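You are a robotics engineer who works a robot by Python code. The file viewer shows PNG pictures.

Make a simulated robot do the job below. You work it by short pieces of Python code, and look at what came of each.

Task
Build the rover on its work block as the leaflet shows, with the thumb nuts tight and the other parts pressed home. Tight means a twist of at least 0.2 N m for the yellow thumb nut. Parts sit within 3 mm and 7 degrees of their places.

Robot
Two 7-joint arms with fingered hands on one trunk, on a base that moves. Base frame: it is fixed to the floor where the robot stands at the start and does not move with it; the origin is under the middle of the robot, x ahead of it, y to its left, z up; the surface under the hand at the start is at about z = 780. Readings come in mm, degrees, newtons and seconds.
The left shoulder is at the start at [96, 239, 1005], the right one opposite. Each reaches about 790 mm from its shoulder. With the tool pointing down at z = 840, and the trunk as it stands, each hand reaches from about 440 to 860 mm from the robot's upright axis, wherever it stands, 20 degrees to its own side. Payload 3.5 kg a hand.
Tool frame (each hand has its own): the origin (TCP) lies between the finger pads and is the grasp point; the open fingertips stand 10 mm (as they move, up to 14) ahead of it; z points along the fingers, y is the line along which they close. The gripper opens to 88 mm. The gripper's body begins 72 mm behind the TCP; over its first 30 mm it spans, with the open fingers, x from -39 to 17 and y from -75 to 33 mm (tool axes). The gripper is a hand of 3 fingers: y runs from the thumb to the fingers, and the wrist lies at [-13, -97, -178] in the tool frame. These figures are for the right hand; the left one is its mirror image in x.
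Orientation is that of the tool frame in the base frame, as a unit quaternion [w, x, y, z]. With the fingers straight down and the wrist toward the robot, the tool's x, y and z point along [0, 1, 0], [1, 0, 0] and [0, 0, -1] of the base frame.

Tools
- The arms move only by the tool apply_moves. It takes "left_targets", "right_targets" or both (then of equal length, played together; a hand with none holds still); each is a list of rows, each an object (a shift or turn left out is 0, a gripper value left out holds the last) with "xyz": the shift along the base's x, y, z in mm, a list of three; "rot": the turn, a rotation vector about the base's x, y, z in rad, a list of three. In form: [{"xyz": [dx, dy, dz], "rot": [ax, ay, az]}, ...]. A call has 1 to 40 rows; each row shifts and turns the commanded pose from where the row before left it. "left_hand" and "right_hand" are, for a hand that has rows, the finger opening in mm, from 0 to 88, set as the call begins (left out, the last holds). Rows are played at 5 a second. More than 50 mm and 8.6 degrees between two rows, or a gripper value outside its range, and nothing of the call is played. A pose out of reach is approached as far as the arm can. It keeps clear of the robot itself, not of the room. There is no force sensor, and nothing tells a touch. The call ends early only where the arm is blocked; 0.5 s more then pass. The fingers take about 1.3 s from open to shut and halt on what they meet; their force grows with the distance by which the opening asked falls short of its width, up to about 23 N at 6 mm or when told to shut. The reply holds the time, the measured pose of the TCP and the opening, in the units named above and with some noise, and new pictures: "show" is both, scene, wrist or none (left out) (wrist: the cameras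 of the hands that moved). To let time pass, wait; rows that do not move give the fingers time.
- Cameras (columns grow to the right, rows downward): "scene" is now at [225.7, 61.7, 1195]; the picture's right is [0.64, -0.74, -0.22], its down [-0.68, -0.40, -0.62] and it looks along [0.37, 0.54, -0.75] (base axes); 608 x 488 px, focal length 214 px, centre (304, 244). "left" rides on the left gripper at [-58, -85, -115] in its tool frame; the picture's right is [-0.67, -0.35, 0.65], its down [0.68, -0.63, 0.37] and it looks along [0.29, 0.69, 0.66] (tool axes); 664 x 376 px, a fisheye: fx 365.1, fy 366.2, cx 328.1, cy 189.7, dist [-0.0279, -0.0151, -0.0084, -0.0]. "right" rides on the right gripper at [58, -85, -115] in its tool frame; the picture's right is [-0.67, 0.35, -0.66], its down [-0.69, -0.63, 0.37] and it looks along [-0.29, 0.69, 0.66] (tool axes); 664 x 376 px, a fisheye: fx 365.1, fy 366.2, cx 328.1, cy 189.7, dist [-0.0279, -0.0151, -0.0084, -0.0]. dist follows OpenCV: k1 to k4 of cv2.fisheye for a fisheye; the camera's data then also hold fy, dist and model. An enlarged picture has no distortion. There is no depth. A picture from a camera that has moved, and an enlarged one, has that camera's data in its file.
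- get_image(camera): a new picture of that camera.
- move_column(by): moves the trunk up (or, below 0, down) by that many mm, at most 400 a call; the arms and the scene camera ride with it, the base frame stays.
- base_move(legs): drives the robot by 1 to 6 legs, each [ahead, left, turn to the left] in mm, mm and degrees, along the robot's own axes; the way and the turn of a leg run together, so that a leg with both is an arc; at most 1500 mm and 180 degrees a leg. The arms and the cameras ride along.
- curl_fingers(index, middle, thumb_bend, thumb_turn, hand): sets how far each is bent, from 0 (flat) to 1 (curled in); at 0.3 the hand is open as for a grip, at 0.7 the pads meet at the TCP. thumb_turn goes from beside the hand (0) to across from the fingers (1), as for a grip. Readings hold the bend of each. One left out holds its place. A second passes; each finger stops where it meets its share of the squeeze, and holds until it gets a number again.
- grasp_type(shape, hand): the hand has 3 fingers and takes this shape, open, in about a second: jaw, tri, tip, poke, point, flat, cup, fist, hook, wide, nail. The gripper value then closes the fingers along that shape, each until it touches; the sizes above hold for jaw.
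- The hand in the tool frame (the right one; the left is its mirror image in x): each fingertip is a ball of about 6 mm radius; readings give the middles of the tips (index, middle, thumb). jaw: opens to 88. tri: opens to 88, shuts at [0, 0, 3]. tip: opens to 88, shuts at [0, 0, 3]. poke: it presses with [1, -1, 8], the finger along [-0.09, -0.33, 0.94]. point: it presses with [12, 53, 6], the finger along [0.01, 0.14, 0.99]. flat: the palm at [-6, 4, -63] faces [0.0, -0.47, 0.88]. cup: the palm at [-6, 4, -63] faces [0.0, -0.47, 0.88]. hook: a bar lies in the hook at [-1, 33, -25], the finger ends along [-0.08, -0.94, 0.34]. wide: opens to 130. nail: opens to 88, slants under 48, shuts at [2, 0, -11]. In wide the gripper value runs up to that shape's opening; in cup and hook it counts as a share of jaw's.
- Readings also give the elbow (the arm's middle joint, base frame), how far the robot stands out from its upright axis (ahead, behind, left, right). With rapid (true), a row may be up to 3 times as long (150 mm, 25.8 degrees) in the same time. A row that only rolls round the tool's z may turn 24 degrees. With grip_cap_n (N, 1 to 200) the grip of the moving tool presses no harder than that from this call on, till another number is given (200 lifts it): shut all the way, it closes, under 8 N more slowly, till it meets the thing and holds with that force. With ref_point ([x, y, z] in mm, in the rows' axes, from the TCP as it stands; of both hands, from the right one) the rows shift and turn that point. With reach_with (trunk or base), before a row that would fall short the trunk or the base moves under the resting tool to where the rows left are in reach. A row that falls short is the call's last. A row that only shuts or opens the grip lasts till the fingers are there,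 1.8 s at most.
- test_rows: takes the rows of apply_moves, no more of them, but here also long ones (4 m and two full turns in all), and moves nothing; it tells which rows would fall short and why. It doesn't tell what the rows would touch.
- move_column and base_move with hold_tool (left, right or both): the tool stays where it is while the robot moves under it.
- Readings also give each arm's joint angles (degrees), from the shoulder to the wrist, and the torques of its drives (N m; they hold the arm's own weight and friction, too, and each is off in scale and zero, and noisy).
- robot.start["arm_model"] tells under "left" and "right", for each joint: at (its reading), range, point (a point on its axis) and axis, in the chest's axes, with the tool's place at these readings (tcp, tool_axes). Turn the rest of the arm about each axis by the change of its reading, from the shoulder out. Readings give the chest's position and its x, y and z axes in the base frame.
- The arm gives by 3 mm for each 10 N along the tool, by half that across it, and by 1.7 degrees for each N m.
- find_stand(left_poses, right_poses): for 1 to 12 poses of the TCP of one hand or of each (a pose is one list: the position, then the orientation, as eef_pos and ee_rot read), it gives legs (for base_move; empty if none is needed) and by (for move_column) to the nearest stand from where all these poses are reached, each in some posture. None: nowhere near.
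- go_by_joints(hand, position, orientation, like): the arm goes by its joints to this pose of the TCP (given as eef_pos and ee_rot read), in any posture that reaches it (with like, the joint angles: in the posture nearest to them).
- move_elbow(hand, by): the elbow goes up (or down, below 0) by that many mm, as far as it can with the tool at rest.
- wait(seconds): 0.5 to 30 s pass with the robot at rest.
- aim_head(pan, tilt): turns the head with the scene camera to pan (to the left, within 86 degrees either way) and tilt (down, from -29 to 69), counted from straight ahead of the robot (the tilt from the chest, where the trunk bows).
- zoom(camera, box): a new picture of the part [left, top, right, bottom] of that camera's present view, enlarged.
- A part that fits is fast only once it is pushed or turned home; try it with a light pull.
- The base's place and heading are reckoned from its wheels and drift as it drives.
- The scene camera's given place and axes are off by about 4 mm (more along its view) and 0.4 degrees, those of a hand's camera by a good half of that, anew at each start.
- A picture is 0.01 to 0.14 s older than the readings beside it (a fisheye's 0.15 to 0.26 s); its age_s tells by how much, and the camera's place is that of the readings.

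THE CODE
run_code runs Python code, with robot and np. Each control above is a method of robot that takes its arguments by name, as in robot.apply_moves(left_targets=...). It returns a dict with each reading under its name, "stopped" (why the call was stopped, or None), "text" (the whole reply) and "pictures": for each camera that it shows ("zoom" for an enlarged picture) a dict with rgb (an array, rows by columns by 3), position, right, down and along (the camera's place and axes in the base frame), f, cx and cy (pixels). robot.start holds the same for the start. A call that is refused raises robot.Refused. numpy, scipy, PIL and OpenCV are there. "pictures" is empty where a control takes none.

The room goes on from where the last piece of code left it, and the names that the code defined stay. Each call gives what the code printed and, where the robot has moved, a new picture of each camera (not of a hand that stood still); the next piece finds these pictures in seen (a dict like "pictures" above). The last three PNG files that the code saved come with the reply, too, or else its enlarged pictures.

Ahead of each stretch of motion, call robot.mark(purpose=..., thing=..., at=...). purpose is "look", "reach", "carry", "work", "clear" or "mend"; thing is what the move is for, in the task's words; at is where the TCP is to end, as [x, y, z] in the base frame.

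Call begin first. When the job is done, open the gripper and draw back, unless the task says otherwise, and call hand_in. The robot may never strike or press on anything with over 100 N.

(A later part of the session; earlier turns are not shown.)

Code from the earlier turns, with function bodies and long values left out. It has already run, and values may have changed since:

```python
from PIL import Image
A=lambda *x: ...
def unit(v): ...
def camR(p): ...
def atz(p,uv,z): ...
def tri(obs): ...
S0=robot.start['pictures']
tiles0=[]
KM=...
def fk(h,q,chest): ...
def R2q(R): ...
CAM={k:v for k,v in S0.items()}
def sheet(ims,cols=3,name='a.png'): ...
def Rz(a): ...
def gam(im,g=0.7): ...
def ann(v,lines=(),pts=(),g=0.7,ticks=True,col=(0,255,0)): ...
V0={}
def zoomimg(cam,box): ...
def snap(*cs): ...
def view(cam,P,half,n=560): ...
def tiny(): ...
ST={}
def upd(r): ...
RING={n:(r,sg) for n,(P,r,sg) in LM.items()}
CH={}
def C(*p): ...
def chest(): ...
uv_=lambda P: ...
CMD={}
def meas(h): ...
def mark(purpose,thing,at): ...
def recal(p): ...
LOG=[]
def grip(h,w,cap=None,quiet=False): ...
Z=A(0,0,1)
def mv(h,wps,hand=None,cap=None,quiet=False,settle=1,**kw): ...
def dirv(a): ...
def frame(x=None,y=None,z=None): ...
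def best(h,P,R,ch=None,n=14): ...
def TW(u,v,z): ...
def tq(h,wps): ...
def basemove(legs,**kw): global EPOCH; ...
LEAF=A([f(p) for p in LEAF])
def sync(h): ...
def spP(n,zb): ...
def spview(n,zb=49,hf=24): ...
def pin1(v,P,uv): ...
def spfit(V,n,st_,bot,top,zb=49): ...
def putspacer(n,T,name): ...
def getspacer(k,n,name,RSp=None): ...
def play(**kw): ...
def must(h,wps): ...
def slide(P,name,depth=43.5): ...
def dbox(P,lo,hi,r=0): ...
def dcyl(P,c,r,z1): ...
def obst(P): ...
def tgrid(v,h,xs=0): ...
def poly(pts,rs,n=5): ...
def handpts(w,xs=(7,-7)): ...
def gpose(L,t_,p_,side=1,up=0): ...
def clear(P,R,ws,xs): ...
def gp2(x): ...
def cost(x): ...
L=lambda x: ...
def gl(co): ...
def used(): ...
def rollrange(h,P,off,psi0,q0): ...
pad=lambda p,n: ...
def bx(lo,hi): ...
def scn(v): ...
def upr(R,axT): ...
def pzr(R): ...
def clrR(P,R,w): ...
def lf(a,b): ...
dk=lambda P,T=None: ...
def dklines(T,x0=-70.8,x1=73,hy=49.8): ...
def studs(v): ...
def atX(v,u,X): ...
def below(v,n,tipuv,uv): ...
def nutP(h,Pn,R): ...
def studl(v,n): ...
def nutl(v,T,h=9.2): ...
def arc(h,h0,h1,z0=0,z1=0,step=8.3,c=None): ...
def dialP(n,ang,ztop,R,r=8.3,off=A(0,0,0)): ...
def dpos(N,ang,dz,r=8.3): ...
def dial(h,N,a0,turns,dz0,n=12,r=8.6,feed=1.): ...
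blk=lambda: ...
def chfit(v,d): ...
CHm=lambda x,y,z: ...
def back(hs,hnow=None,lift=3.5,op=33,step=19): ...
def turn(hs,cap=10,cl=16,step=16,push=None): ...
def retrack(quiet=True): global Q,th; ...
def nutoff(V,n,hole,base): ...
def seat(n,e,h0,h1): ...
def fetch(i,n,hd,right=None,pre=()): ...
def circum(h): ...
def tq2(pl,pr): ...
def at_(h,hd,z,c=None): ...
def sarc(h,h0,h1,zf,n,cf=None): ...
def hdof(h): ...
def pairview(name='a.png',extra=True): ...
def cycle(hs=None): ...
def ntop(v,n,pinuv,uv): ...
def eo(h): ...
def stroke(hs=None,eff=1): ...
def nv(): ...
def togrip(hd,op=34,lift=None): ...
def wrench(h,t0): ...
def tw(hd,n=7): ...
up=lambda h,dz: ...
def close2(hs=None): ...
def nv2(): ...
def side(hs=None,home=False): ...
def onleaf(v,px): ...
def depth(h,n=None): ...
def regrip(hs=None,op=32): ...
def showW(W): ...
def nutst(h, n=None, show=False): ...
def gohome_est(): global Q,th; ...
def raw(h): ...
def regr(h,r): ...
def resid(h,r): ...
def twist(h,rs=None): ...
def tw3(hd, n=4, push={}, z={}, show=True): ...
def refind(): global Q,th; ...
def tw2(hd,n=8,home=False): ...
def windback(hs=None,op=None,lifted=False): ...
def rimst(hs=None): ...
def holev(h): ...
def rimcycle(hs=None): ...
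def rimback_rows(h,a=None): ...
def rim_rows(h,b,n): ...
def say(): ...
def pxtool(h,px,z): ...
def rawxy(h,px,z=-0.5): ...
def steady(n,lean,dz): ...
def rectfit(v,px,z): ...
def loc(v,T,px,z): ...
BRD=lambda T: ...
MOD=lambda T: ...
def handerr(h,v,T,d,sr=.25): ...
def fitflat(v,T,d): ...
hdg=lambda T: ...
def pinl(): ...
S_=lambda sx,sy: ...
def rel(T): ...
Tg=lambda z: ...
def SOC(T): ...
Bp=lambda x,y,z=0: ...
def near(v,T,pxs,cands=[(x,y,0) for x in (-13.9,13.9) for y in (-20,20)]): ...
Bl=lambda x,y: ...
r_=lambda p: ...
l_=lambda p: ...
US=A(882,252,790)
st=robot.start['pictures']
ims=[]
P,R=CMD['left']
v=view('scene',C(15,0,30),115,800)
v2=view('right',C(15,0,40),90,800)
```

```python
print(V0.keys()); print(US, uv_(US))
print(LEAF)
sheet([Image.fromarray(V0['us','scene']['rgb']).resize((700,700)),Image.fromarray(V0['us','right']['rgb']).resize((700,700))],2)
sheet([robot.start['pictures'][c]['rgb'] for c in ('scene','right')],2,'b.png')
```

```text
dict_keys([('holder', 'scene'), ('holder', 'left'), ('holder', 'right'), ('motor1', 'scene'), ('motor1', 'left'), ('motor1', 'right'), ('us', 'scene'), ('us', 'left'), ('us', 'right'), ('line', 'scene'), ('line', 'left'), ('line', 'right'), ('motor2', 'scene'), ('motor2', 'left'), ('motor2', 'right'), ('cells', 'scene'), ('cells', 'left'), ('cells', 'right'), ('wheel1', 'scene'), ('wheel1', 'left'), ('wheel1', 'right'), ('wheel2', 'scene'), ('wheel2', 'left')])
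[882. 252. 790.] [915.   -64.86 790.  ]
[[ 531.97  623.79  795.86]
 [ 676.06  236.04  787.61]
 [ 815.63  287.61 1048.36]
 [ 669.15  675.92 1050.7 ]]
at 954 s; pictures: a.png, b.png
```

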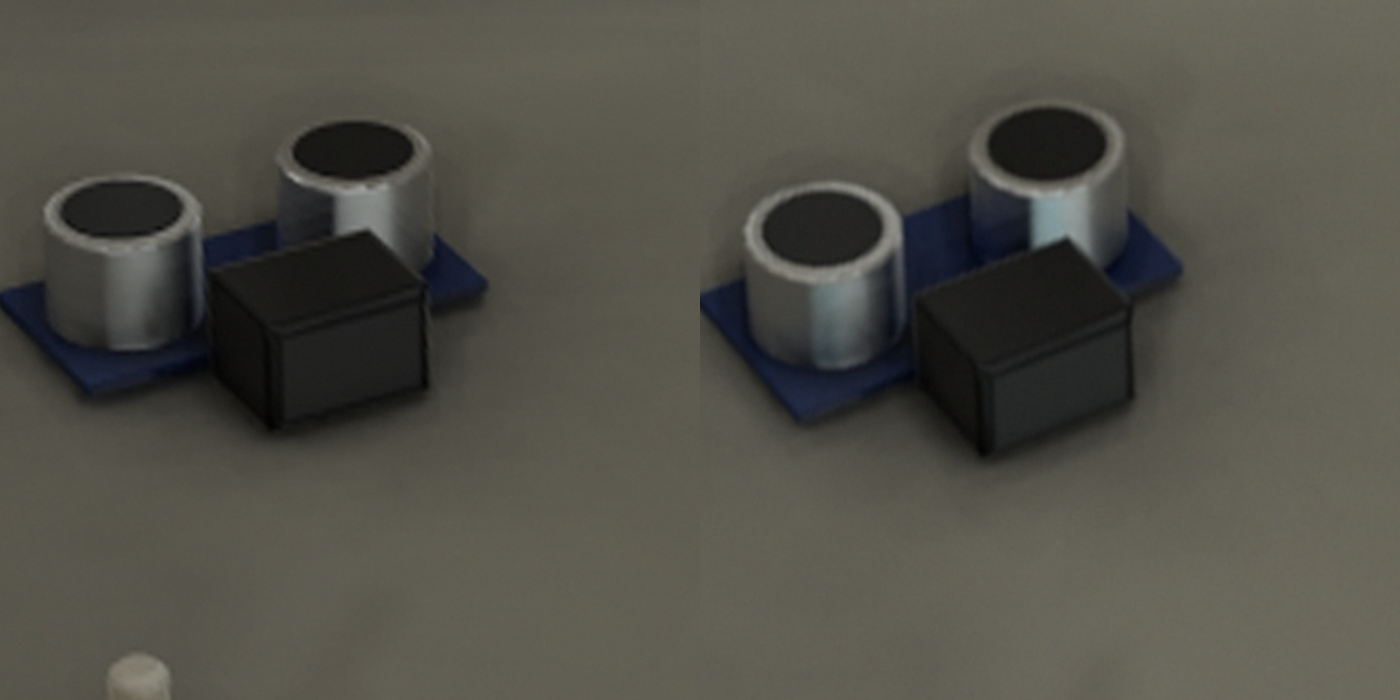

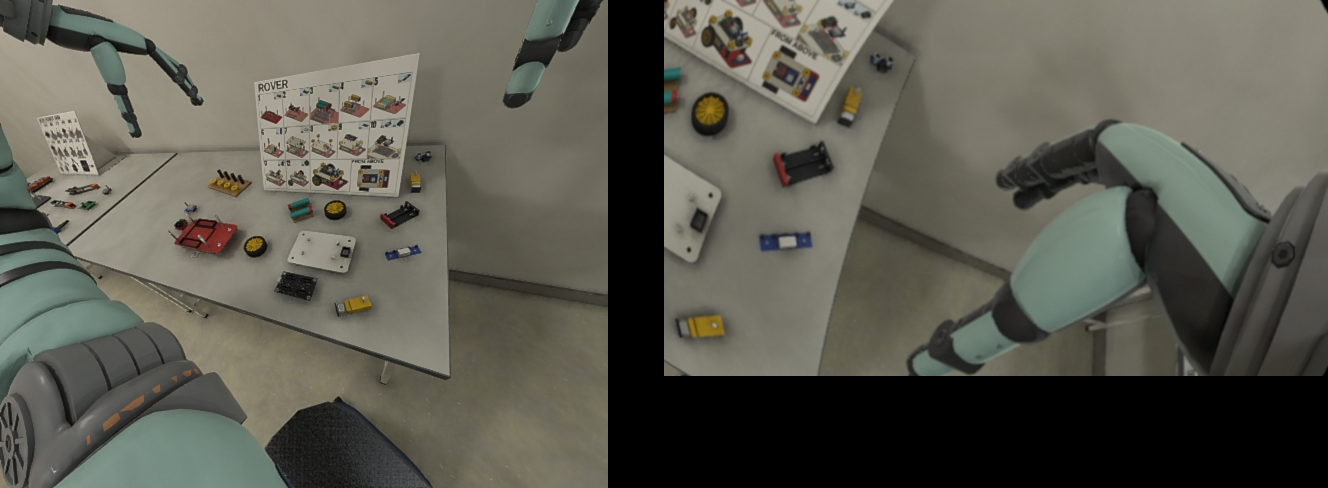

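```python
ps=robot.start['pictures']['scene']; pr=robot.start['pictures']['right']
im=Image.fromarray(gam(ps['rgb'],.7)).crop((380,30,608,400)).resize((228*3,370*3),Image.BICUBIC)
im2=Image.fromarray(gam(pr['rgb'],.7)).crop((130,0,400,370)).resize((270*3,370*3),Image.BICUBIC)
sheet([im,im2],2)
print({k:v for k,v in ST.items() if 'stand' in k or 'out' in k})
print(ST.keys())
print(KM['right']['rng'])
```

```text
{'stands out': [571.0, 230.0, 428.0, 457.0], "right joints allow a turn about the tool's z of": [130.0, -70.0], "left joints allow a turn about the tool's z of": [160.0, -30.0], 'left hand out of reach, approached as far as the arm can': 'row 11 (row 11: the arm is stretched; short by 6.0 mm and 0.0 degrees)'}
dict_keys(['stopped', 't', 'left_eef_pos', 'left_ee_rot', 'left_gripper_width', 'left_shape', 'left_bend', 'left_fingertips', 'left_joint angles', 'left_joint torques', 'left_elbow', 'right_eef_pos', 'right_ee_rot', 'right_gripper_width', 'right_shape', 'right_bend', 'right_fingertips', 'right_joint angles', 'right_joint torques', 'right_elbow', 'trunk travel left (down, up)', 'robot x, y, heading', 'stands out', 'chest position', 'chest axes', 'head pan, tilt', 'arm_model', "right joints allow a turn about the tool's z of", "left joints allow a turn about the tool's z of", 'left hand out of reach, approached as far as the arm can'])
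[[ -66.  170.]
 [ -23.  147.]
 [-147.  147.]
 [   2.  144.]
 [-164.  164.]
 [-164.  164.]
 [-172.  172.]]
at 954 s; pictures: a.png
```

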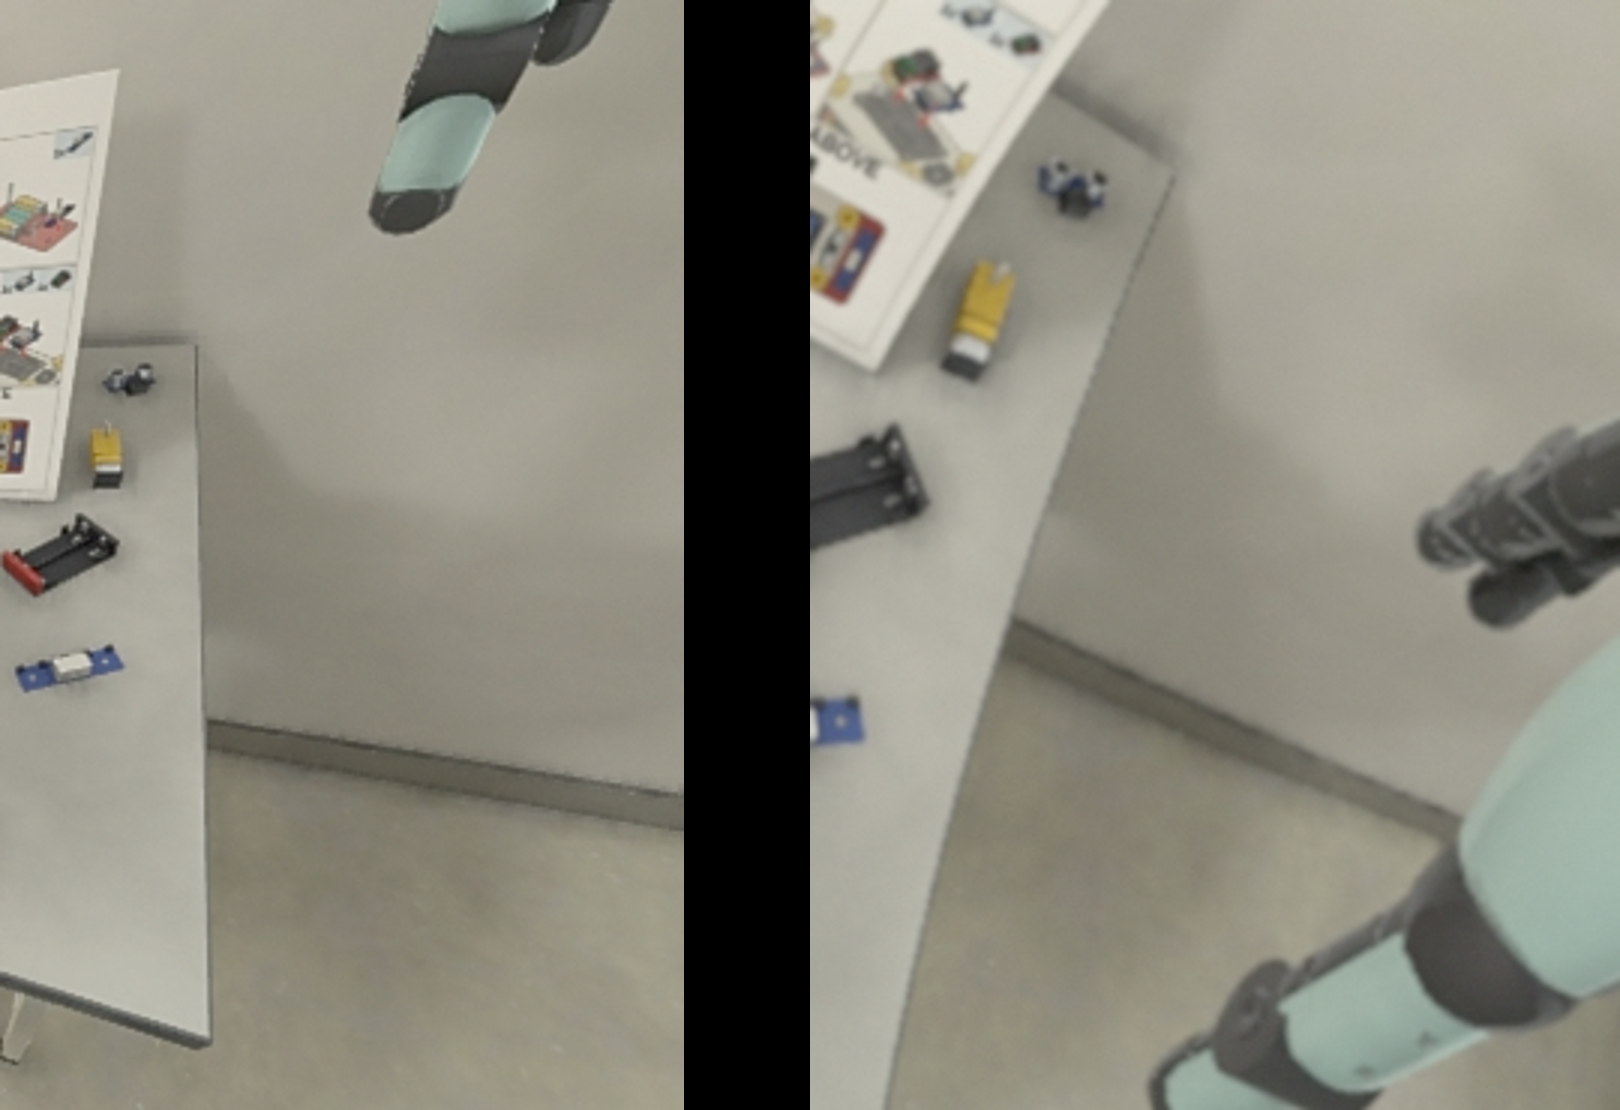

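```python
print('cam uv',uv_(ps['position']),uv_(pr['position']))
S1=lambda x,y:(380+x/3,30+y/3); S2=lambda x,y:(130+(x-810)/3,y/3)
print('floor line',[uv_(atz(ps,S1(*p),0)).round() for p in [(210,749),(683,828)]],[uv_(atz(pr,S2(*p),0)).round() for p in [(1005,655),(1440,838)]])
print('table back',[uv_(atz(ps,S1(*p),781.5)).round() for p in [(85,346),(196,345),(208,1040)]],[uv_(atz(pr,S2(*p),781.5)).round() for p in [(1050,92),(1174,176)]])
print('corner tri',uv_(tri([(ps,S1(196,345)),(pr,S2(1174,176))])[0]))
a=recal(V0['us','scene']); b=recal(V0['us','right']); print(a['rgb'].shape)
k=a['rgb'].shape[0]/700
pa=dict(e1=(122,208),e2=(354,149),f1=(208,271),f2=(368,230),f3=(427,287),f4=(272,328),g3=(428,388),g4=(274,430),p1=(90,390),p2=(486,284))
pb=dict(e1=(122,231),e2=(347,144),f1=(216,297),f2=(368,237),f3=(432,303),f4=(286,366),g3=(432,399),g4=(284,457),p1=(104,419),p2=(482,267))
for n in pa:
    X,r=tri([(a,A(pa[n])*k),(b,A(pb[n])*k)]); print(n,uv_(X).round(1),r)
# views of the leaflet's left side from the hand cameras, to see how it is propped
snap(); sheet([gam(CAM['left']['rgb']),gam(CAM['right']['rgb']),gam(robot.start['pictures']['left']['rgb'])],2)
```

```text
cam uv [ 233.19  -19.21 1195.  ] [ 400.21   -5.94 1238.7 ]
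floor line [array([ 993., -334.,    0.]), array([1001., -938.,    0.])] [array([ 985., -337.,    0.]), array([  991., -1084.,     0.])]
table back [array([994., -17., 782.]), array([ 989., -124.,  782.]), array([ 326., -124.,  782.])] [array([982., -21., 782.]), array([ 977., -124.,  782.])]
corner tri [ 949.83 -118.5   803.14]
(560, 560, 3)
e1 [906.2 -43.7 798.2] [0.04 0.04]
e2 [917.3 -67.8 797.5] [0. 0.]
f1 [898.4 -52.  795.3] [0.17 0.17]
f2 [906.  -68.4 794.7] [0.06 0.06]
f3 [896.7 -73.5 793.4] [0.09 0.09]
f4 [887.7 -57.6 794.9] [0.2 0.2]
g3 [893.  -73.2 783.9] [0.06 0.06]
g4 [886.8 -57.4 783.6] [0.04 0.04]
p1 [892.5 -39.9 785.6] [0.21 0.21]
p2 [911.2 -80.8 784.7] [0.08 0.08]
at 954 s; pictures: a.png
```

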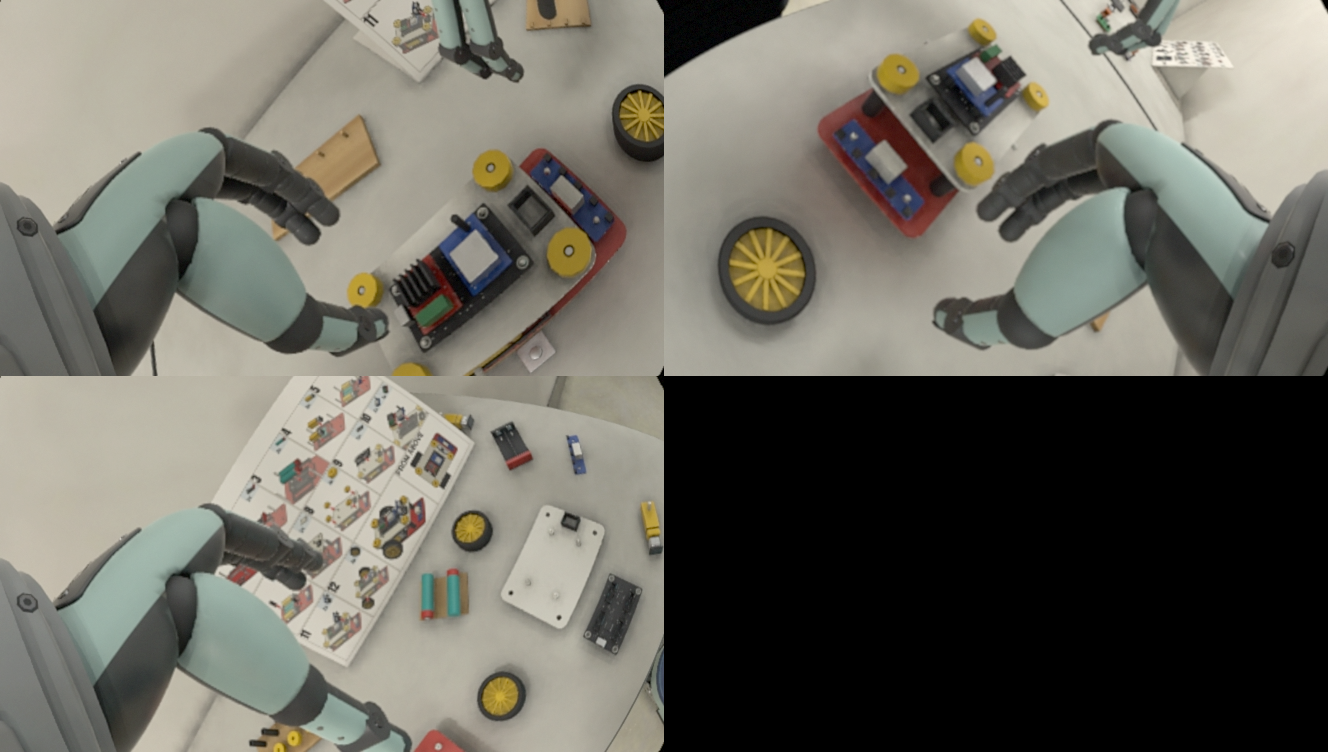

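```python
z=zoomimg('left',[290,0,470,130]); 
z2=zoomimg('scene',[225,40,330,200])
sheet([Image.fromarray(gam(z['rgb'],1.3)),Image.fromarray(gam(z2['rgb'],1.0))],2)
print(z['rgb'].shape,z2['rgb'].shape, uv_(z['position']),uv_(z2['position']))
print([uv_(p).round() for p in LEAF])
```

```text
(664, 664, 3) (488, 608, 3) [ 398.84  452.02 1052.94] [ 209.02  424.87 1300.97]
[array([713., 404., 796.]), array([716.,  -9., 788.]), array([ 865.,   -9., 1048.]), array([ 860.,  406., 1051.])]
at 954 s; pictures: a.png
```

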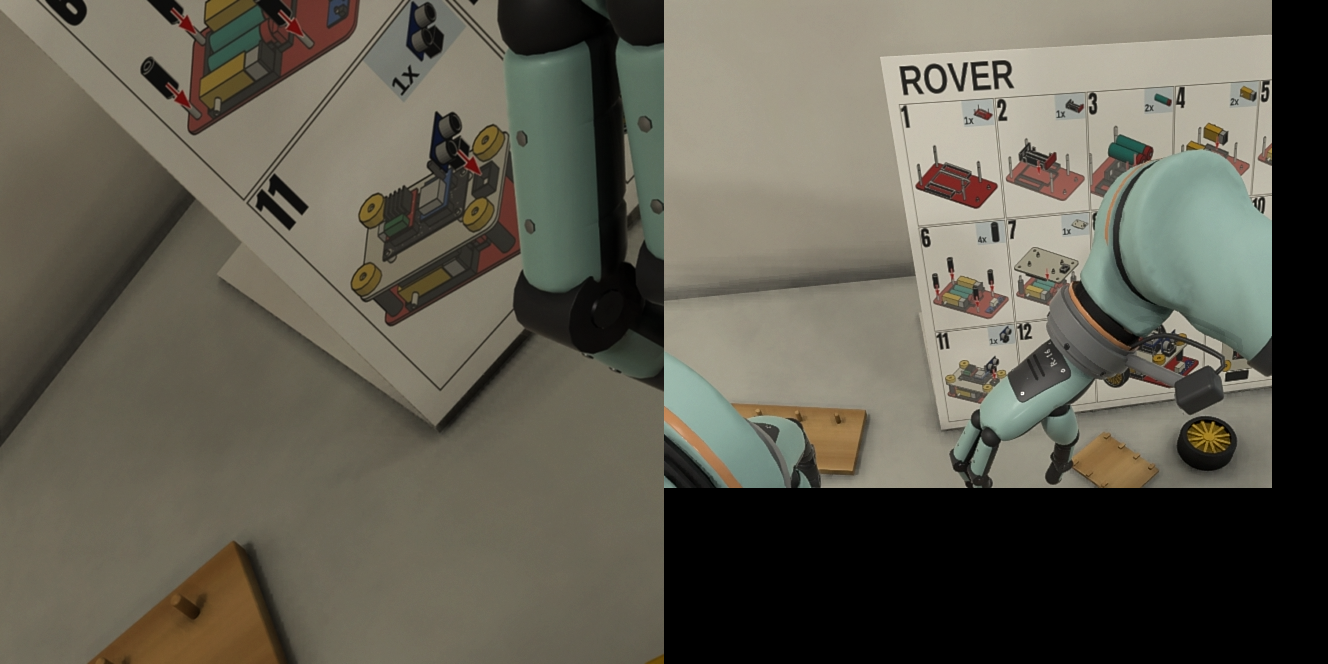

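```python
print('foot plate corner',uv_(atz(z,(219,275),785)).round(), uv_(atz(z,(438,427),785)).round(),'table back',uv_(atz(z,(100,310),781.5)).round())
ch=chest(); x0,y0,h0=ST['robot x, y, heading']
P,R,J,pts=fk('right',A(ST['right_joint angles']),ch); print('pts',[ (Rz(-h0)@(p-A(x0,y0,0))).round() for p in pts], ch[1].round(2))
print('upper',np.linalg.norm(pts[3]-pts[1]),'fore',np.linalg.norm(pts[5]-pts[3]),'hand',np.linalg.norm(P-pts[5]))
def chest_at(u,v,phi):
    Qq=Rz(phi+20-h0); return (Qq@(ch[0]-A(x0,y0,0))+TW(u,v,0),Qq@ch[1])
def Rpick(psi,lean):
    y=dirv(psi+20); out=dirv(psi+20+90); zz=-(np.cos(np.radians(lean))*Z+np.sin(np.radians(lean))*out); return frame(y=y,z=zz)
Pg=TW(910,-57,791)
for psi,lean in ((114.7,20),(114.7,30),(100,25),(87,15),(87,25)):
    R=Rpick(psi,lean); print(psi,lean,'wrist',uv_(Pg+R@A(-13,-97,-178)).round(),'cam',uv_(Pg+R@A(58,-85,-115)).round())
    for st in ((110,100,0),(110,0,15),(110,-100,25),(150,-280,25),(260,-400,30)):
        print('   ',st,best('right',Pg,R,chest_at(*st),n=8))
tiny()
```

```text
foot plate corner [907. 412. 785.] [718. 410. 785.] table back [992. 460. 782.]
pts [array([  62., -175., 1115.]), array([  81., -240., 1122.]), array([ 147., -289., 1084.]), array([ 320., -382., 1004.]), array([ 398., -327., 1017.]), array([ 513., -180., 1070.]), array([ 510., -147., 1026.])] [[ 0.93 -0.34  0.16]
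 [ 0.33  0.94  0.06]
 [-0.18  0.    0.98]]
upper 302.51599329055 fore 287.3018371496748 hand 202.9141201597945
114.7 20 wrist [ 906. -165.  963.] cam [ 860. -173.  879.]
    (110, 100, 0) []
    (110, 0, 15) []
    (110, -100, 25) []
    (150, -280, 25) []
    (260, -400, 30) []
114.7 30 wrist [ 880. -178.  952.] cam [ 848. -179.  862.]
    (110, 100, 0) []
    (110, 0, 15) []
    (110, -100, 25) []
    (150, -280, 25) []
    (260, -400, 30) []
100 25 wrist [ 864. -164.  958.] cam [ 825. -158.  871.]
    (110, 100, 0) []
    (110, 0, 15) []
    (110, -100, 25) []
    (150, -280, 25) []
    (260, -400, 30) []
87 15 wrist [ 871. -152.  966.] cam [ 820. -137.  887.]
    (110, 100, 0) []
    (110, 0, 15) []
    (110, -100, 25) []
    (150, -280, 25) []
    (260, -400, 30) []
87 25 wrist [ 842. -151.  958.] cam [ 805. -137.  871.]
    (110, 100, 0) []
    (110, 0, 15) []
    (110, -100, 25) []
    (150, -280, 25) []
    (260, -400, 30) []
at 954 s; pictures: a.png
```

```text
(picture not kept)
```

```python
for psi,lean in ((114.7,20),(114.7,30),(87,15),(24.7,0),(40,0)):
    R=Rpick(psi,lean)
    r=robot.find_stand(right_poses=[L(Pg)+R2q(R),L(Pg+A(-20,-40,60))+R2q(R)]); print(psi,lean,r['text'][:260])
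for psi,lean in ((114.7,20),(114.7,30),(87,15)):
    R=Rpick(psi,lean); print(psi,lean)
    for st in ((260,-360,50),(330,-380,45),(380,-400,40),(420,-420,45),(380,-420,60),(300,-380,65)):
        print('   ',st,best('right',Pg,R,chest_at(*st),n=8))
# base footprint from the scene picture
p=CAM['scene']
for zz in (200,250,300,350): print(zz,[ (Rz(-h0)@(atz(p,q,zz)-A(x0,y0,0))).round()[:2] for q in [(192,430),(205,375),(243,342),(335,329),(365,345),(383,386)]])
p=ps
for zz in (200,250,300,350): print(zz,[ atz(p,q,zz).round()[:2] for q in [(266,445),(300,408),(340,398),(400,436),(440,485)]])
print('table leg',uv_(atz(ps,(384,383),0)).round(), uv_(atz(CAM['scene'],(368,304),0)).round(),uv_(atz(CAM['scene'],(400,283),0)).round())
tiny()
```

```text
114.7 20 legs: [[150.0, -300.0, 0.0], [0.0, 0.0, 30.0]]
by: -100.0
114.7 30 legs: [[150.0, -300.0, 0.0], [0.0, 0.0, 30.0]]
by: -100.0
87 15 legs: [[150.0, -300.0, 0.0], [0.0, 0.0, 30.0]]
by: -100.0
24.7 0 legs: [[150.0, -225.0, 0.0], [0.0, 0.0, 15.0]]
by: -100.0
40 0 legs: [[150.0, -300.0, 0.0], [0.0, 0.0, 15.0]]
by: -100.0
114.7 20
    (260, -360, 50) [(4, [101, 9, 143, 65, -37, -78, -122], 1110), (63, [59, 55, -53, 65, -97, 49, 104], 1023)]
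    (330, -380, 45) [(3, [107, 40, -143, 73, -119, -17, -141], 1176), (3, [53, -6, 35, 73, 160, 103, 59], 905)]
    (380, -400, 40) [(20, [101, 37, -122, 74, 143, -8, -59], 1145), (11, [108, 31, -136, 73, 43, 9, 44], 1168)]
    (420, -420, 45) [(60, [66, 43, -64, 84, 75, -48, -8], 1010), (26, [64, 42, -61, 84, -132, 50, 145], 1003)]
    (380, -420, 60) [(44, [31, 21, 7, 93, 65, -93, -28], 865), (20, [35, 47, -21, 93, -143, 67, 127], 936)]
    (300, -380, 65) [(26, [46, 4, 58, 89, 54, -120, -56], 881), (21, [59, -2, 77, 89, 135, 122, 26], 919)]
114.7 30
    (260, -360, 50) [(42, [84, 63, -104, 75, -54, 10, 104], 1114)]
    (330, -380, 45) [(62, [65, 52, -67, 82, 74, -35, -22], 1029), (9, [42, 26, -15, 81, -155, 71, 101], 900)]
    (380, -400, 40) [(36, [45, 14, -17, 80, 55, -74, -37], 889), (14, [97, 40, -115, 81, -149, 13, -149], 1132)]
    (420, -420, 45) [(54, [73, 46, -80, 90, 52, -39, 13], 1044), (4, [95, 44, -111, 90, -160, 24, -145], 1128)]
    (380, -420, 60) [(43, [77, 71, -96, 100, 34, -27, 37], 1113), (5, [104, 61, -136, 99, 159, 23, -94], 1185)]
    (300, -380, 65) [(16, [56, -7, 76, 96, 39, -113, -80], 905), (21, [18, 48, 1, 94, -143, 65, 109], 916)]
87 15
    (260, -360, 50) [(61, [45, 38, -17, 73, 66, -70, -8], 939), (3, [44, 32, -8, 72, -161, 76, 126], 922)]
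    (330, -380, 45) [(64, [69, 49, -68, 80, 68, -48, 21], 1036), (19, [103, 45, -127, 79, -130, 14, -132], 1163)]
    (380, -400, 40) [(56, [85, 40, -91, 78, 66, -41, 37], 1080)]
    (420, -420, 45) [(3, [116, 26, -144, 86, 23, -18, 117], 1202)]
    (380, -420, 60) [(47, [32, 30, -7, 96, 51, -87, 13], 881), (11, [93, 66, -113, 98, -153, 34, -126], 1151)]
    (300, -380, 65) [(14, [77, -9, 101, 95, 127, 96, 47], 985)]
200 [array([ -7., 423.]), array([171., 375.]), array([269., 205.]), array([ 238., -232.]), array([ 141., -352.]), array([ -29., -375.])]
250 [array([  0., 403.]), array([171., 357.]), array([264., 195.]), array([ 234., -222.]), array([ 142., -337.]), array([ -21., -359.])]
300 [array([  8., 383.]), array([170., 339.]), array([259., 185.]), array([ 230., -213.]), array([ 143., -322.]), array([ -12., -343.])]
350 [array([ 15., 363.]), array([169., 321.]), array([254., 174.]), array([ 227., -203.]), array([ 143., -307.]), array([  -4., -327.])]
200 [array([-65., 290.]), array([ 96., 264.]), array([218., 166.]), array([260., -44.]), array([ 234., -175.])]
250 [array([-50., 279.]), array([102., 254.]), array([218., 161.]), array([258., -38.]), array([ 233., -163.])]
300 [array([-35., 267.]), array([109., 244.]), array([219., 155.]), array([257., -33.]), array([ 233., -151.])]
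350 [array([-21., 256.]), array([115., 234.]), array([219., 150.]), array([255., -28.]), array([ 232., -140.])]
table leg [388. -70.   0.] [398. -63.   0.] [ 482. -312.    0.]
at 954 s; pictures: scene, a.png
```

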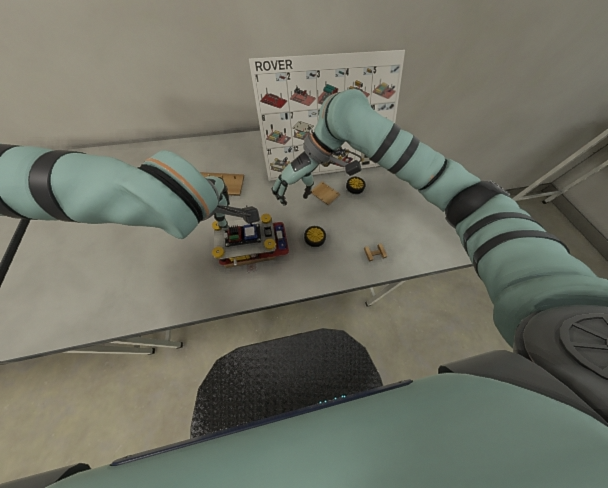

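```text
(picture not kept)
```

```python
def Rsens(hd,tilt):
    xs=np.cos(np.radians(tilt))*dirv(hd+20)+np.sin(np.radians(tilt))*Z; ys=dirv(hd+20+90); return np.stack([xs,ys,np.cross(xs,ys)],1)
al=np.radians(20)
RS_R=frame(y=A(0,-1,0),z=-A(np.cos(al),0,-np.sin(al)))   # right tool in the sensor's frame
RS_L=frame(y=A(1,0,0),z=A(0,0,-1))
for pos in ((480,380,950),(500,400,930)):
  for hd,tilt in ((-100,20),(-120,20),(-120,35),(-135,20),(-100,35)):
    Rs=Rsens(hd,tilt); Pq=TW(*pos)
    print(pos,hd,tilt,'R',best('right',Pq,Rs@RS_R,n=10),'\n        L',best('left',Pq,Rs@RS_L,n=10))
print(ST['left_joint angles'],ST['right_joint angles'])
tiny()
```

```text
(480, 380, 950) -100 20 R [(3, [35, 20, -5, 93, 161, -123, -113], 870), (50, [36, 28, -13, 93, -92, 113, -17], 886)] 
        L [(30, [87, 46, -75, 102, 134, -42, -35], 1112), (4, [49, -19, 6, 101, 159, 157, 60], 901)]
(480, 380, 950) -120 20 R [(24, [25, 1, 12, 110, 139, -126, -102], 829), (33, [34, 54, -35, 110, -52, 59, -10], 954)] 
        L [(33, [61, 11, -22, 86, 130, -119, -14], 947), (56, [92, 39, -78, 87, -54, 65, 88], 1121)]
(480, 380, 950) -120 35 R [(30, [28, 17, 0, 113, 133, -111, -95], 850), (31, [29, 27, -7, 113, -106, 97, 17], 869)] 
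        L [(25, [58, 16, -26, 82, 139, -103, -30], 941), (60, [89, 40, -82, 83, -33, 65, 69], 1104)]
(480, 380, 950) -135 20 R [(3, [22, -20, 24, 121, 128, -139, -94], 838), (22, [26, 54, -32, 121, -57, 37, 5], 941)] 
        L [(36, [113, 30, -111, 74, -21, 78, 49], 1204)]
(480, 380, 950) -100 35 R [(3, [118, 49, -144, 97, -118, -87, 159], 1238), (46, [51, 51, -41, 97, -66, 89, -7], 989)] 
        L [(37, [59, 36, -45, 101, 126, -58, -35], 977), (25, [44, 3, -10, 100, -137, 108, 99], 878)]
(500, 400, 930) -100 20 R [(54, [42, 32, -24, 85, -83, 105, -22], 908)] 
        L [(6, [49, -16, 9, 97, 114, -155, 10], 899), (45, [101, 48, -97, 98, -30, 34, 94], 1171)]
(500, 400, 930) -120 20 R [(25, [27, 25, -11, 103, 138, -88, -131], 858), (24, [97, 59, -123, 104, 28, 66, -82], 1156)] 
        L [(15, [122, 30, -131, 82, -135, -66, -104], 1242), (61, [85, 38, -72, 82, -63, 73, 84], 1088)]
(500, 400, 930) -120 35 R [(15, [33, -7, 16, 107, 138, -148, -77], 846), (37, [31, 22, -8, 107, -111, 99, 13], 862)] 
        L [(19, [54, -4, 3, 76, 137, -145, -9], 914), (58, [74, 36, -62, 77, -59, 79, 74], 1036)]
(500, 400, 930) -135 20 R [(16, [59, 66, -75, 116, -148, -29, 136], 1047), (29, [24, 39, -24, 115, -79, 50, 11], 884)] 
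        L [(3, [82, 28, -61, 69, 161, -100, -51], 1058), (55, [96, 32, -88, 69, -50, 87, 59], 1129)]
(500, 400, 930) -100 35 R [(35, [41, 19, -7, 89, -119, 129, -13], 885)] 
        L [(28, [60, 39, -48, 96, 135, -57, -45], 987), (47, [95, 49, -98, 97, -1, 37, 60], 1143)]
[95.2, 51.6, -78.8, 132.8, 87.8, -111.5, 138.3] [61.5, 43.1, -40.0, 94.9, 119.3, -93.6, -14.9]
at 954 s; pictures: a.png
```

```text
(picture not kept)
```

```python
seenp=[]
for r in LOG:
    b=r.get('robot x, y, heading')
    if b is not None and (not seenp or np.abs(A(b)-seenp[-1]).max()>3): seenp.append(A(b)); print(r['t'],b,r['text'][:200].replace('\n',' | '))
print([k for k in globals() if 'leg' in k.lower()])
STAND0=A(ST['robot x, y, heading'])
HO_P=TW(480,380,950); HO_R=Rsens(-110,20)
Lready=(TW(480,580,985),HO_R@RS_L)
print('left',tq('left',[Lready,(HO_P+HO_R[:,2]*70,HO_R@RS_L),(HO_P,HO_R@RS_L)]))
def relto(st,P,R):  # pose at stand st, as the same arm posture at the present stand
    Qq=Rz(h0-20-st[2]); return (Qq@(P-TW(st[0],st[1],0))+A(x0,y0,0),Qq@R)
st=(400,-440,45)
print('right',tq('right',[relto(st,Pg+A(0,0,50),Rpick(114.7,20)),relto(st,Pg,Rpick(114.7,20)),relto(st,Pg+A(0,0,50),Rpick(114.7,20)),(HO_P,HO_R@RS_R)]))
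tiny()
```

```text
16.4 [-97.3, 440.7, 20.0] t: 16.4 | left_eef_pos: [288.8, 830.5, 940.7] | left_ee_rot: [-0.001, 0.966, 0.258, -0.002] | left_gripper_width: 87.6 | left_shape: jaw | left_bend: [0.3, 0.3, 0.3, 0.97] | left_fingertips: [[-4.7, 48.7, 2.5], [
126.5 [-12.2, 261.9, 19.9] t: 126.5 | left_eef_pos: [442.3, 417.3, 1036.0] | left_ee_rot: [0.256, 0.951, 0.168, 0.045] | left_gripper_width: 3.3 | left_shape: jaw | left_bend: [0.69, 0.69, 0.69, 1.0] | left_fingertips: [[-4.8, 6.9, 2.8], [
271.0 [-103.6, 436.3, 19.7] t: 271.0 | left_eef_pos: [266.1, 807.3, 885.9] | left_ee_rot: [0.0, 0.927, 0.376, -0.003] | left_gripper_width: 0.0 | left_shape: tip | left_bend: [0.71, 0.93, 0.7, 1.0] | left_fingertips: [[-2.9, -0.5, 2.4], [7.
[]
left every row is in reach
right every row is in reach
at 954 s; pictures: scene, a.png
```

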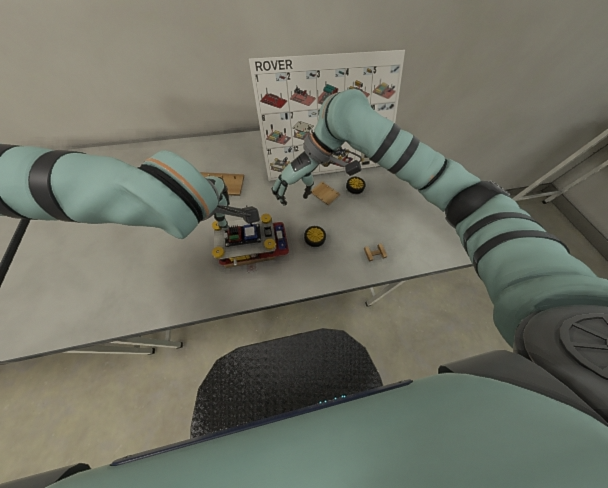

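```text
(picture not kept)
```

```python
def foot(u,v,phi,r=330): return [TW(u+r*np.cos(a),v+r*np.sin(a),0) for a in np.linspace(0,6.284,40)]
Ls=[foot(52,-330,0),foot(215,-420,22),foot(400,-440,45)]
def vis(p,Ls): 
    out=[]
    for Lq in Ls:
        for a,b in zip(Lq[:-1],Lq[1:]):
            if min(unit(a-p['position'])@p['along'],unit(b-p['position'])@p['along'])>0.3: out.append([a,b])
    return out
sheet([ann(p,vis(p,Ls),ticks=False) for p in (ps,pr,CAM['scene'],CAM['left'])],2)
print(uv_(atz(CAM['scene'],(510,198),0)).round(),uv_(atz(CAM['scene'],(590,215),0)).round(), uv_(atz(pr,(428,328),0)).round())
```

```text
[  970. -1509.     0.] [  697. -2046.     0.] [  887. -1820.     0.]
at 954 s; pictures: a.png
```

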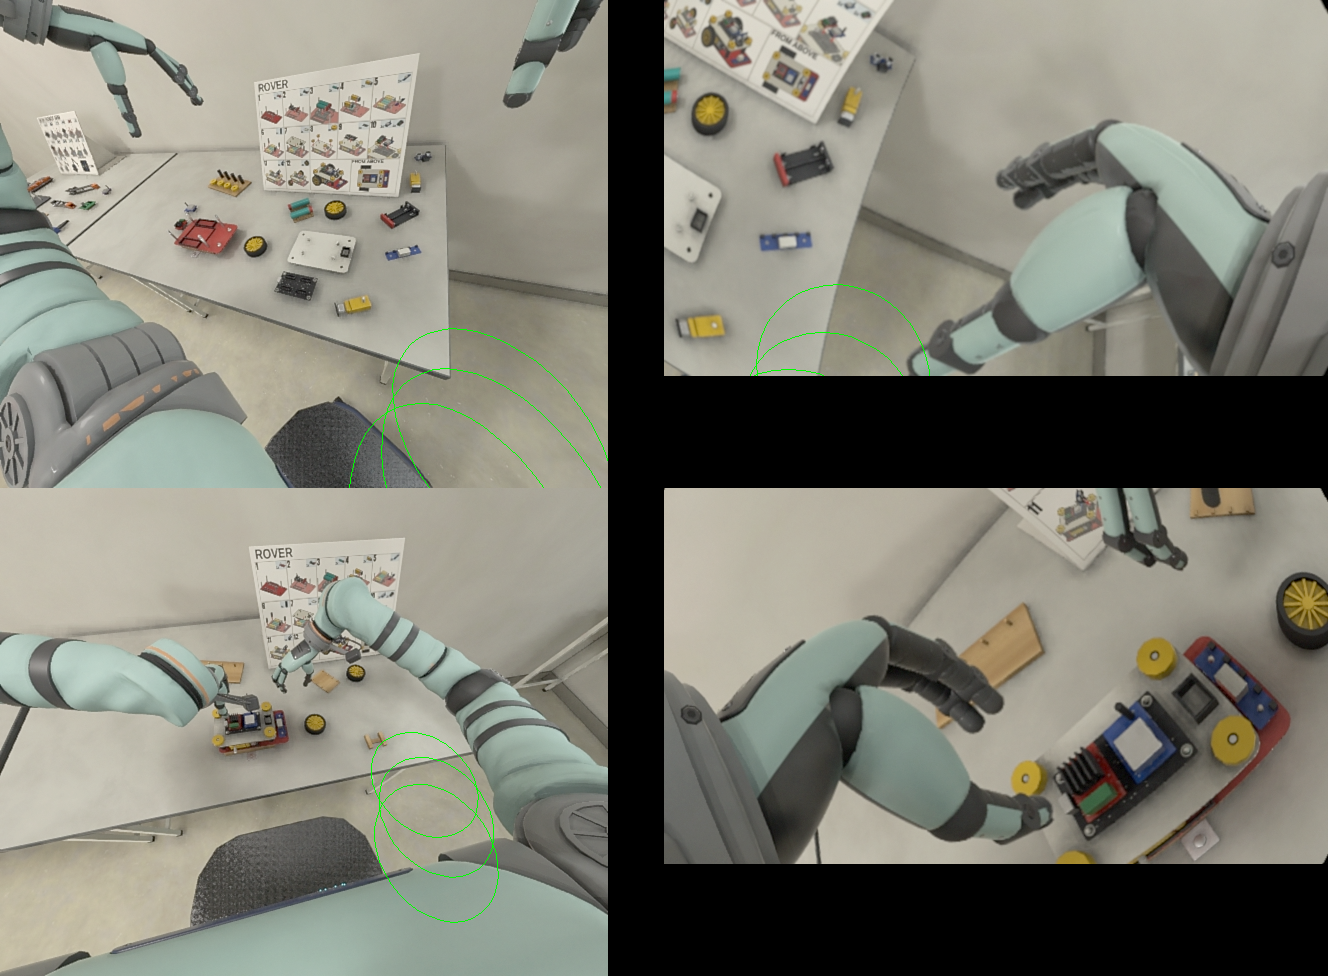

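```python
mark('clear','red module',Lready[0])
must('left',[Lready]); mv('left',[Lready],hand=40,v=45,w=8)
snap()
print(list(RING))
refind.v=view('scene',C(15,0,0),115,980)
w=retrack()
sheet([ann(refind.v,pts=[C(*S_(a,b)) for a in (-1,1) for b in (-1,1)])],1)
```

```text
left t 958.2 at [252.4 708.8 986.1] err [-0.28 -0.39  1.1 ] rot [ 0.19 -0.   -0.  ] w 38.6 q [ 68  69 -50 104 161 -82 -46] elb [  -0.  970. 1102.] trunk -200.0
['deck_a', 'deck_b', 'deck_c', 'deck_d', 'brd_a', 'brd_b', 'brd_c', 'brd_d', 'nut1', 'nut2', 'nut3', 'nut4']
  vs home [-2.6  6.1] -0.81 60
at 958 s; pictures: scene, left, a.png
```

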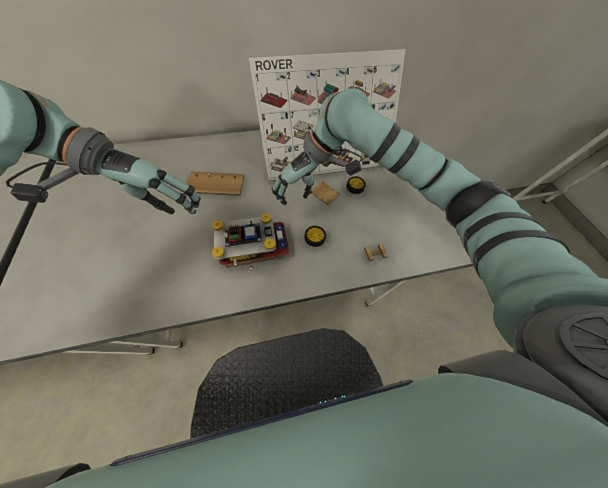

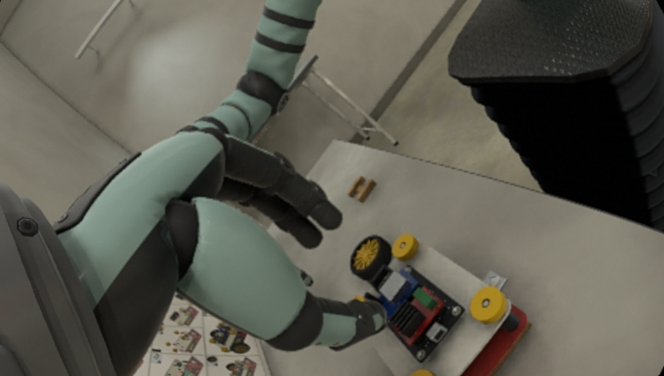

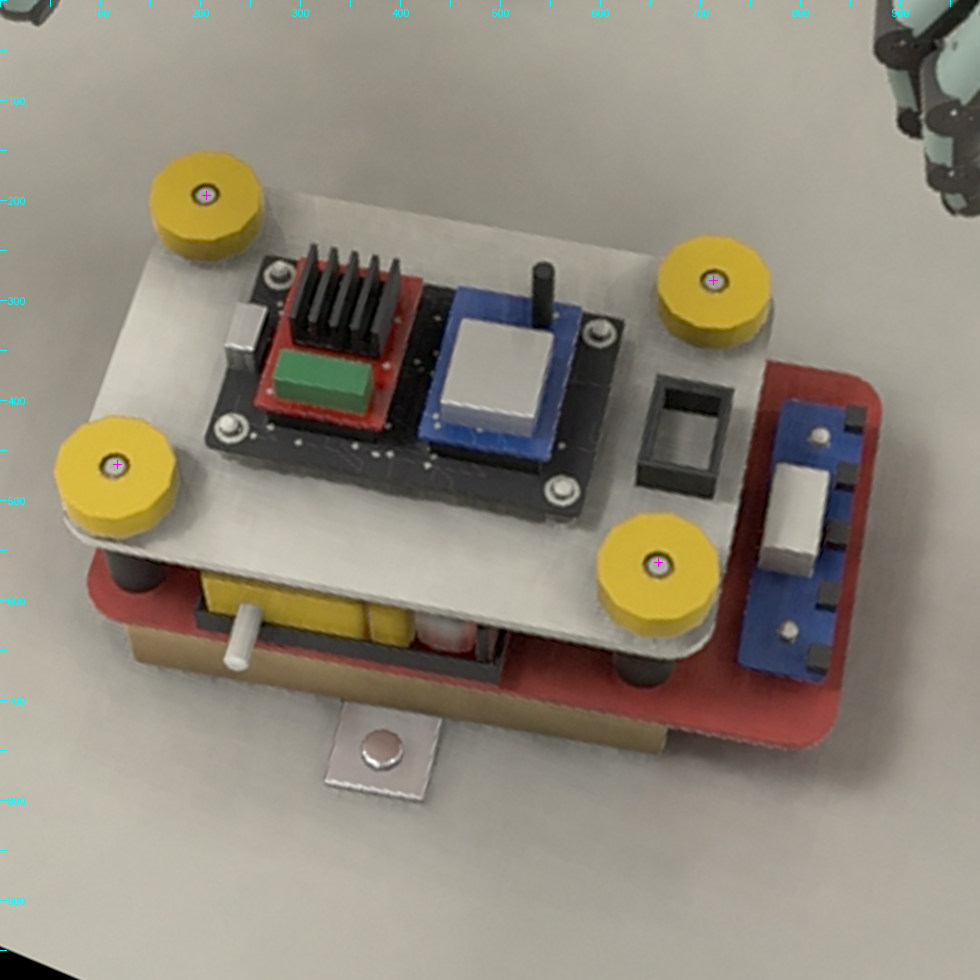

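```python
CHB=dict(o=CH['o'].copy(),th=CH['th']); VB=refind.v
VW={n:view('scene',A(*p,795),50,600) for n,p in (('w1',(345,465)),('w2',(562,350)))}
mark('reach','ultrasonic sensor',Pg)
basemove([[0,-785,0],[287,-241,45]])
upd(robot.wait(seconds=0.5)); snap()
print(LOG[-2].get('stopped'))
v=view('scene',Pg,70,700)
sheet([gam(CAM['scene']['rgb'],1),ann(v,pts=[TW(906.2,-43.7,798),TW(917.3,-67.8,798)])],2)
```

```text
[539.3, -268.8, 64.1] [ 414.84 -437.04    0.  ]
left t 964.9 at [602.7 175.9 985.3] err [-0.22  0.45  0.3 ] rot [ 0.15  0.23 -0.18] w 38.6 q [ 68  69 -50 104 161 -82 -46] elb [ 237.  184. 1102.] trunk -199.0
right t 964.9 at [828.2 141.  890.3] err [-0.43  1.9  -0.72] rot [-0.13  0.19 -0.05] w 41.5 q [ 62  43 -40  95 119 -94 -15] elb [1017. -150. 1004.] trunk -199.0
None
at 965 s; pictures: scene, right, left, a.png
```

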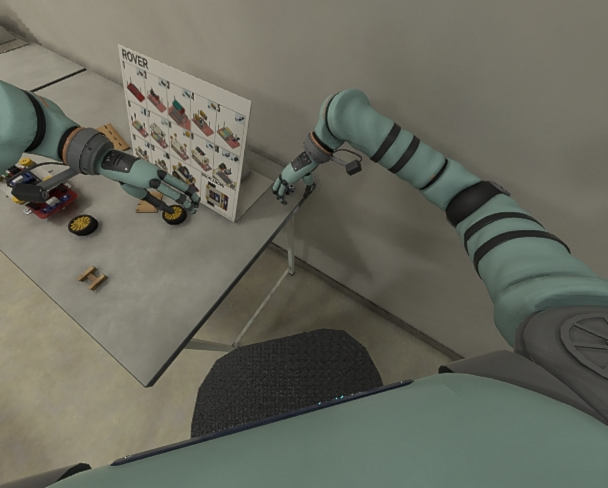

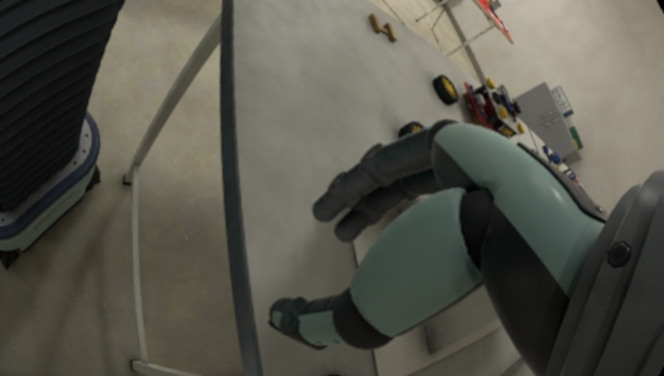

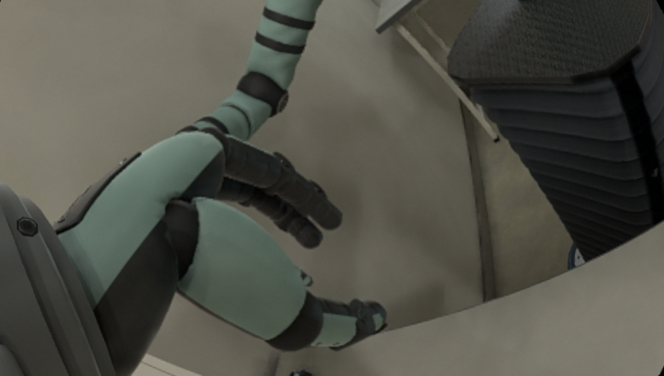

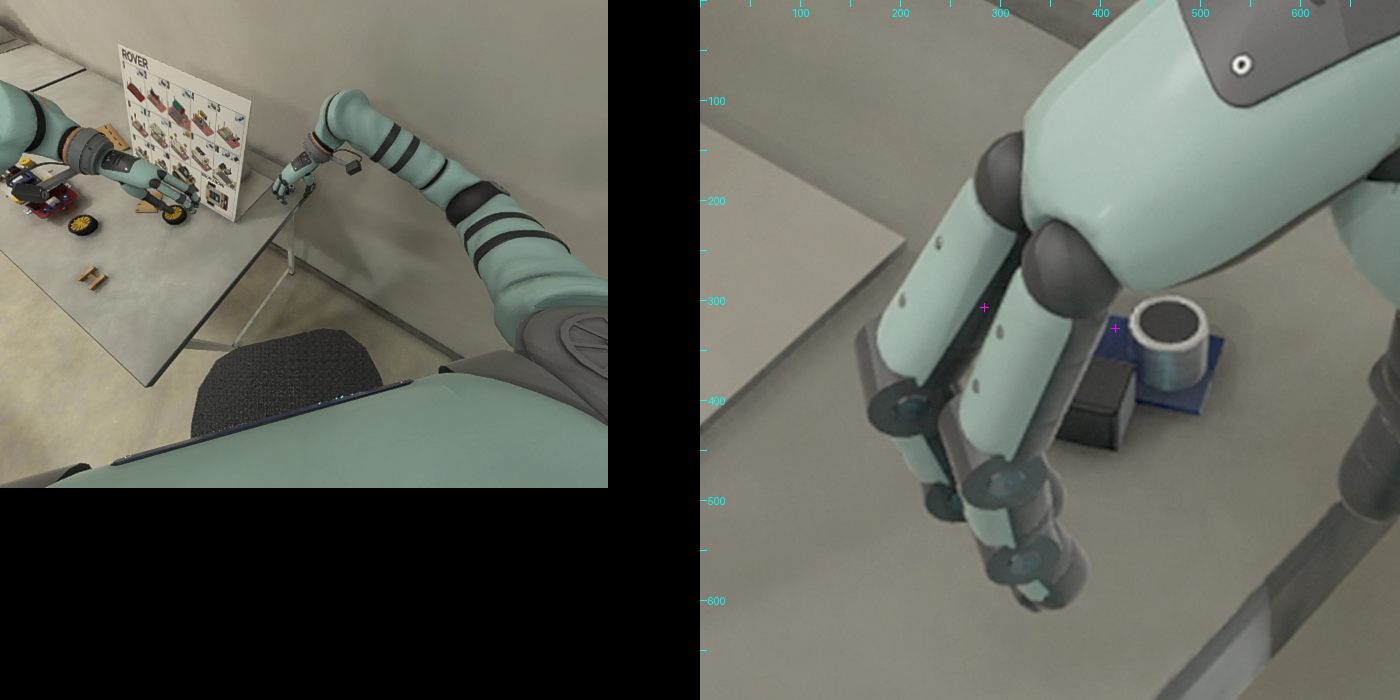

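```python
sync('right')
for n,q,zz in (('e2',(469,321),796),('f3',(418,404),793.5),('g3',(417,450),781.5),('f2',(435,365),793.5),('p2',(500,410),783.1),('p3',(524,338),783.1),('plate',(207,241),784),('edge',(600,547),781.5),('back',(330,25),781.5)):
    print(n,uv_(atz(v,q,zz)).round(1))
p=CAM['scene']
zz=zoomimg('scene',[200,80,340,240]); 
print('wall floor',[uv_(atz(p,q,0)).round() for q in [(330,292),(440,355)]],'table corner',uv_(atz(p,(149,386),781.5)).round(),'leaf',uv_(atz(p,(235,222),785)).round())
print([uv_(q).round() for q in fk('right',A(ST['right_joint angles']),chest())[3]])
sheet([gam(zz['rgb'],.9)],1)
```

```text
sync right [ 0.26 -0.57 -0.69] read [ 0.01  0.87 -1.33]
e2 [927.  -73.9 796. ]
f3 [904.9 -77.7 793.5]
g3 [903.6 -78.6 781.5]
f2 [915.2 -74.2 793.5]
p2 [921.  -86.3 783.1]
p3 [939.9 -78.8 783.1]
plate [921.5 -10.6 784. ]
edge [ 905.2 -121.6  781.5]
back [992.3  11.5 781.5]
wall floor [array([ 953., -328.,    0.]), array([  975., -1012.,     0.])] table corner [ 343. -123.  782.] leaf [733.  -9. 785.]
[array([ 579., -519., 1115.]), array([ 638., -552., 1122.]), array([ 719., -541., 1084.]), array([ 909., -488., 1004.]), array([ 926., -395., 1018.]), array([ 907., -209., 1071.]), array([ 882., -187., 1027.])]
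at 965 s; pictures: scene, a.png
```

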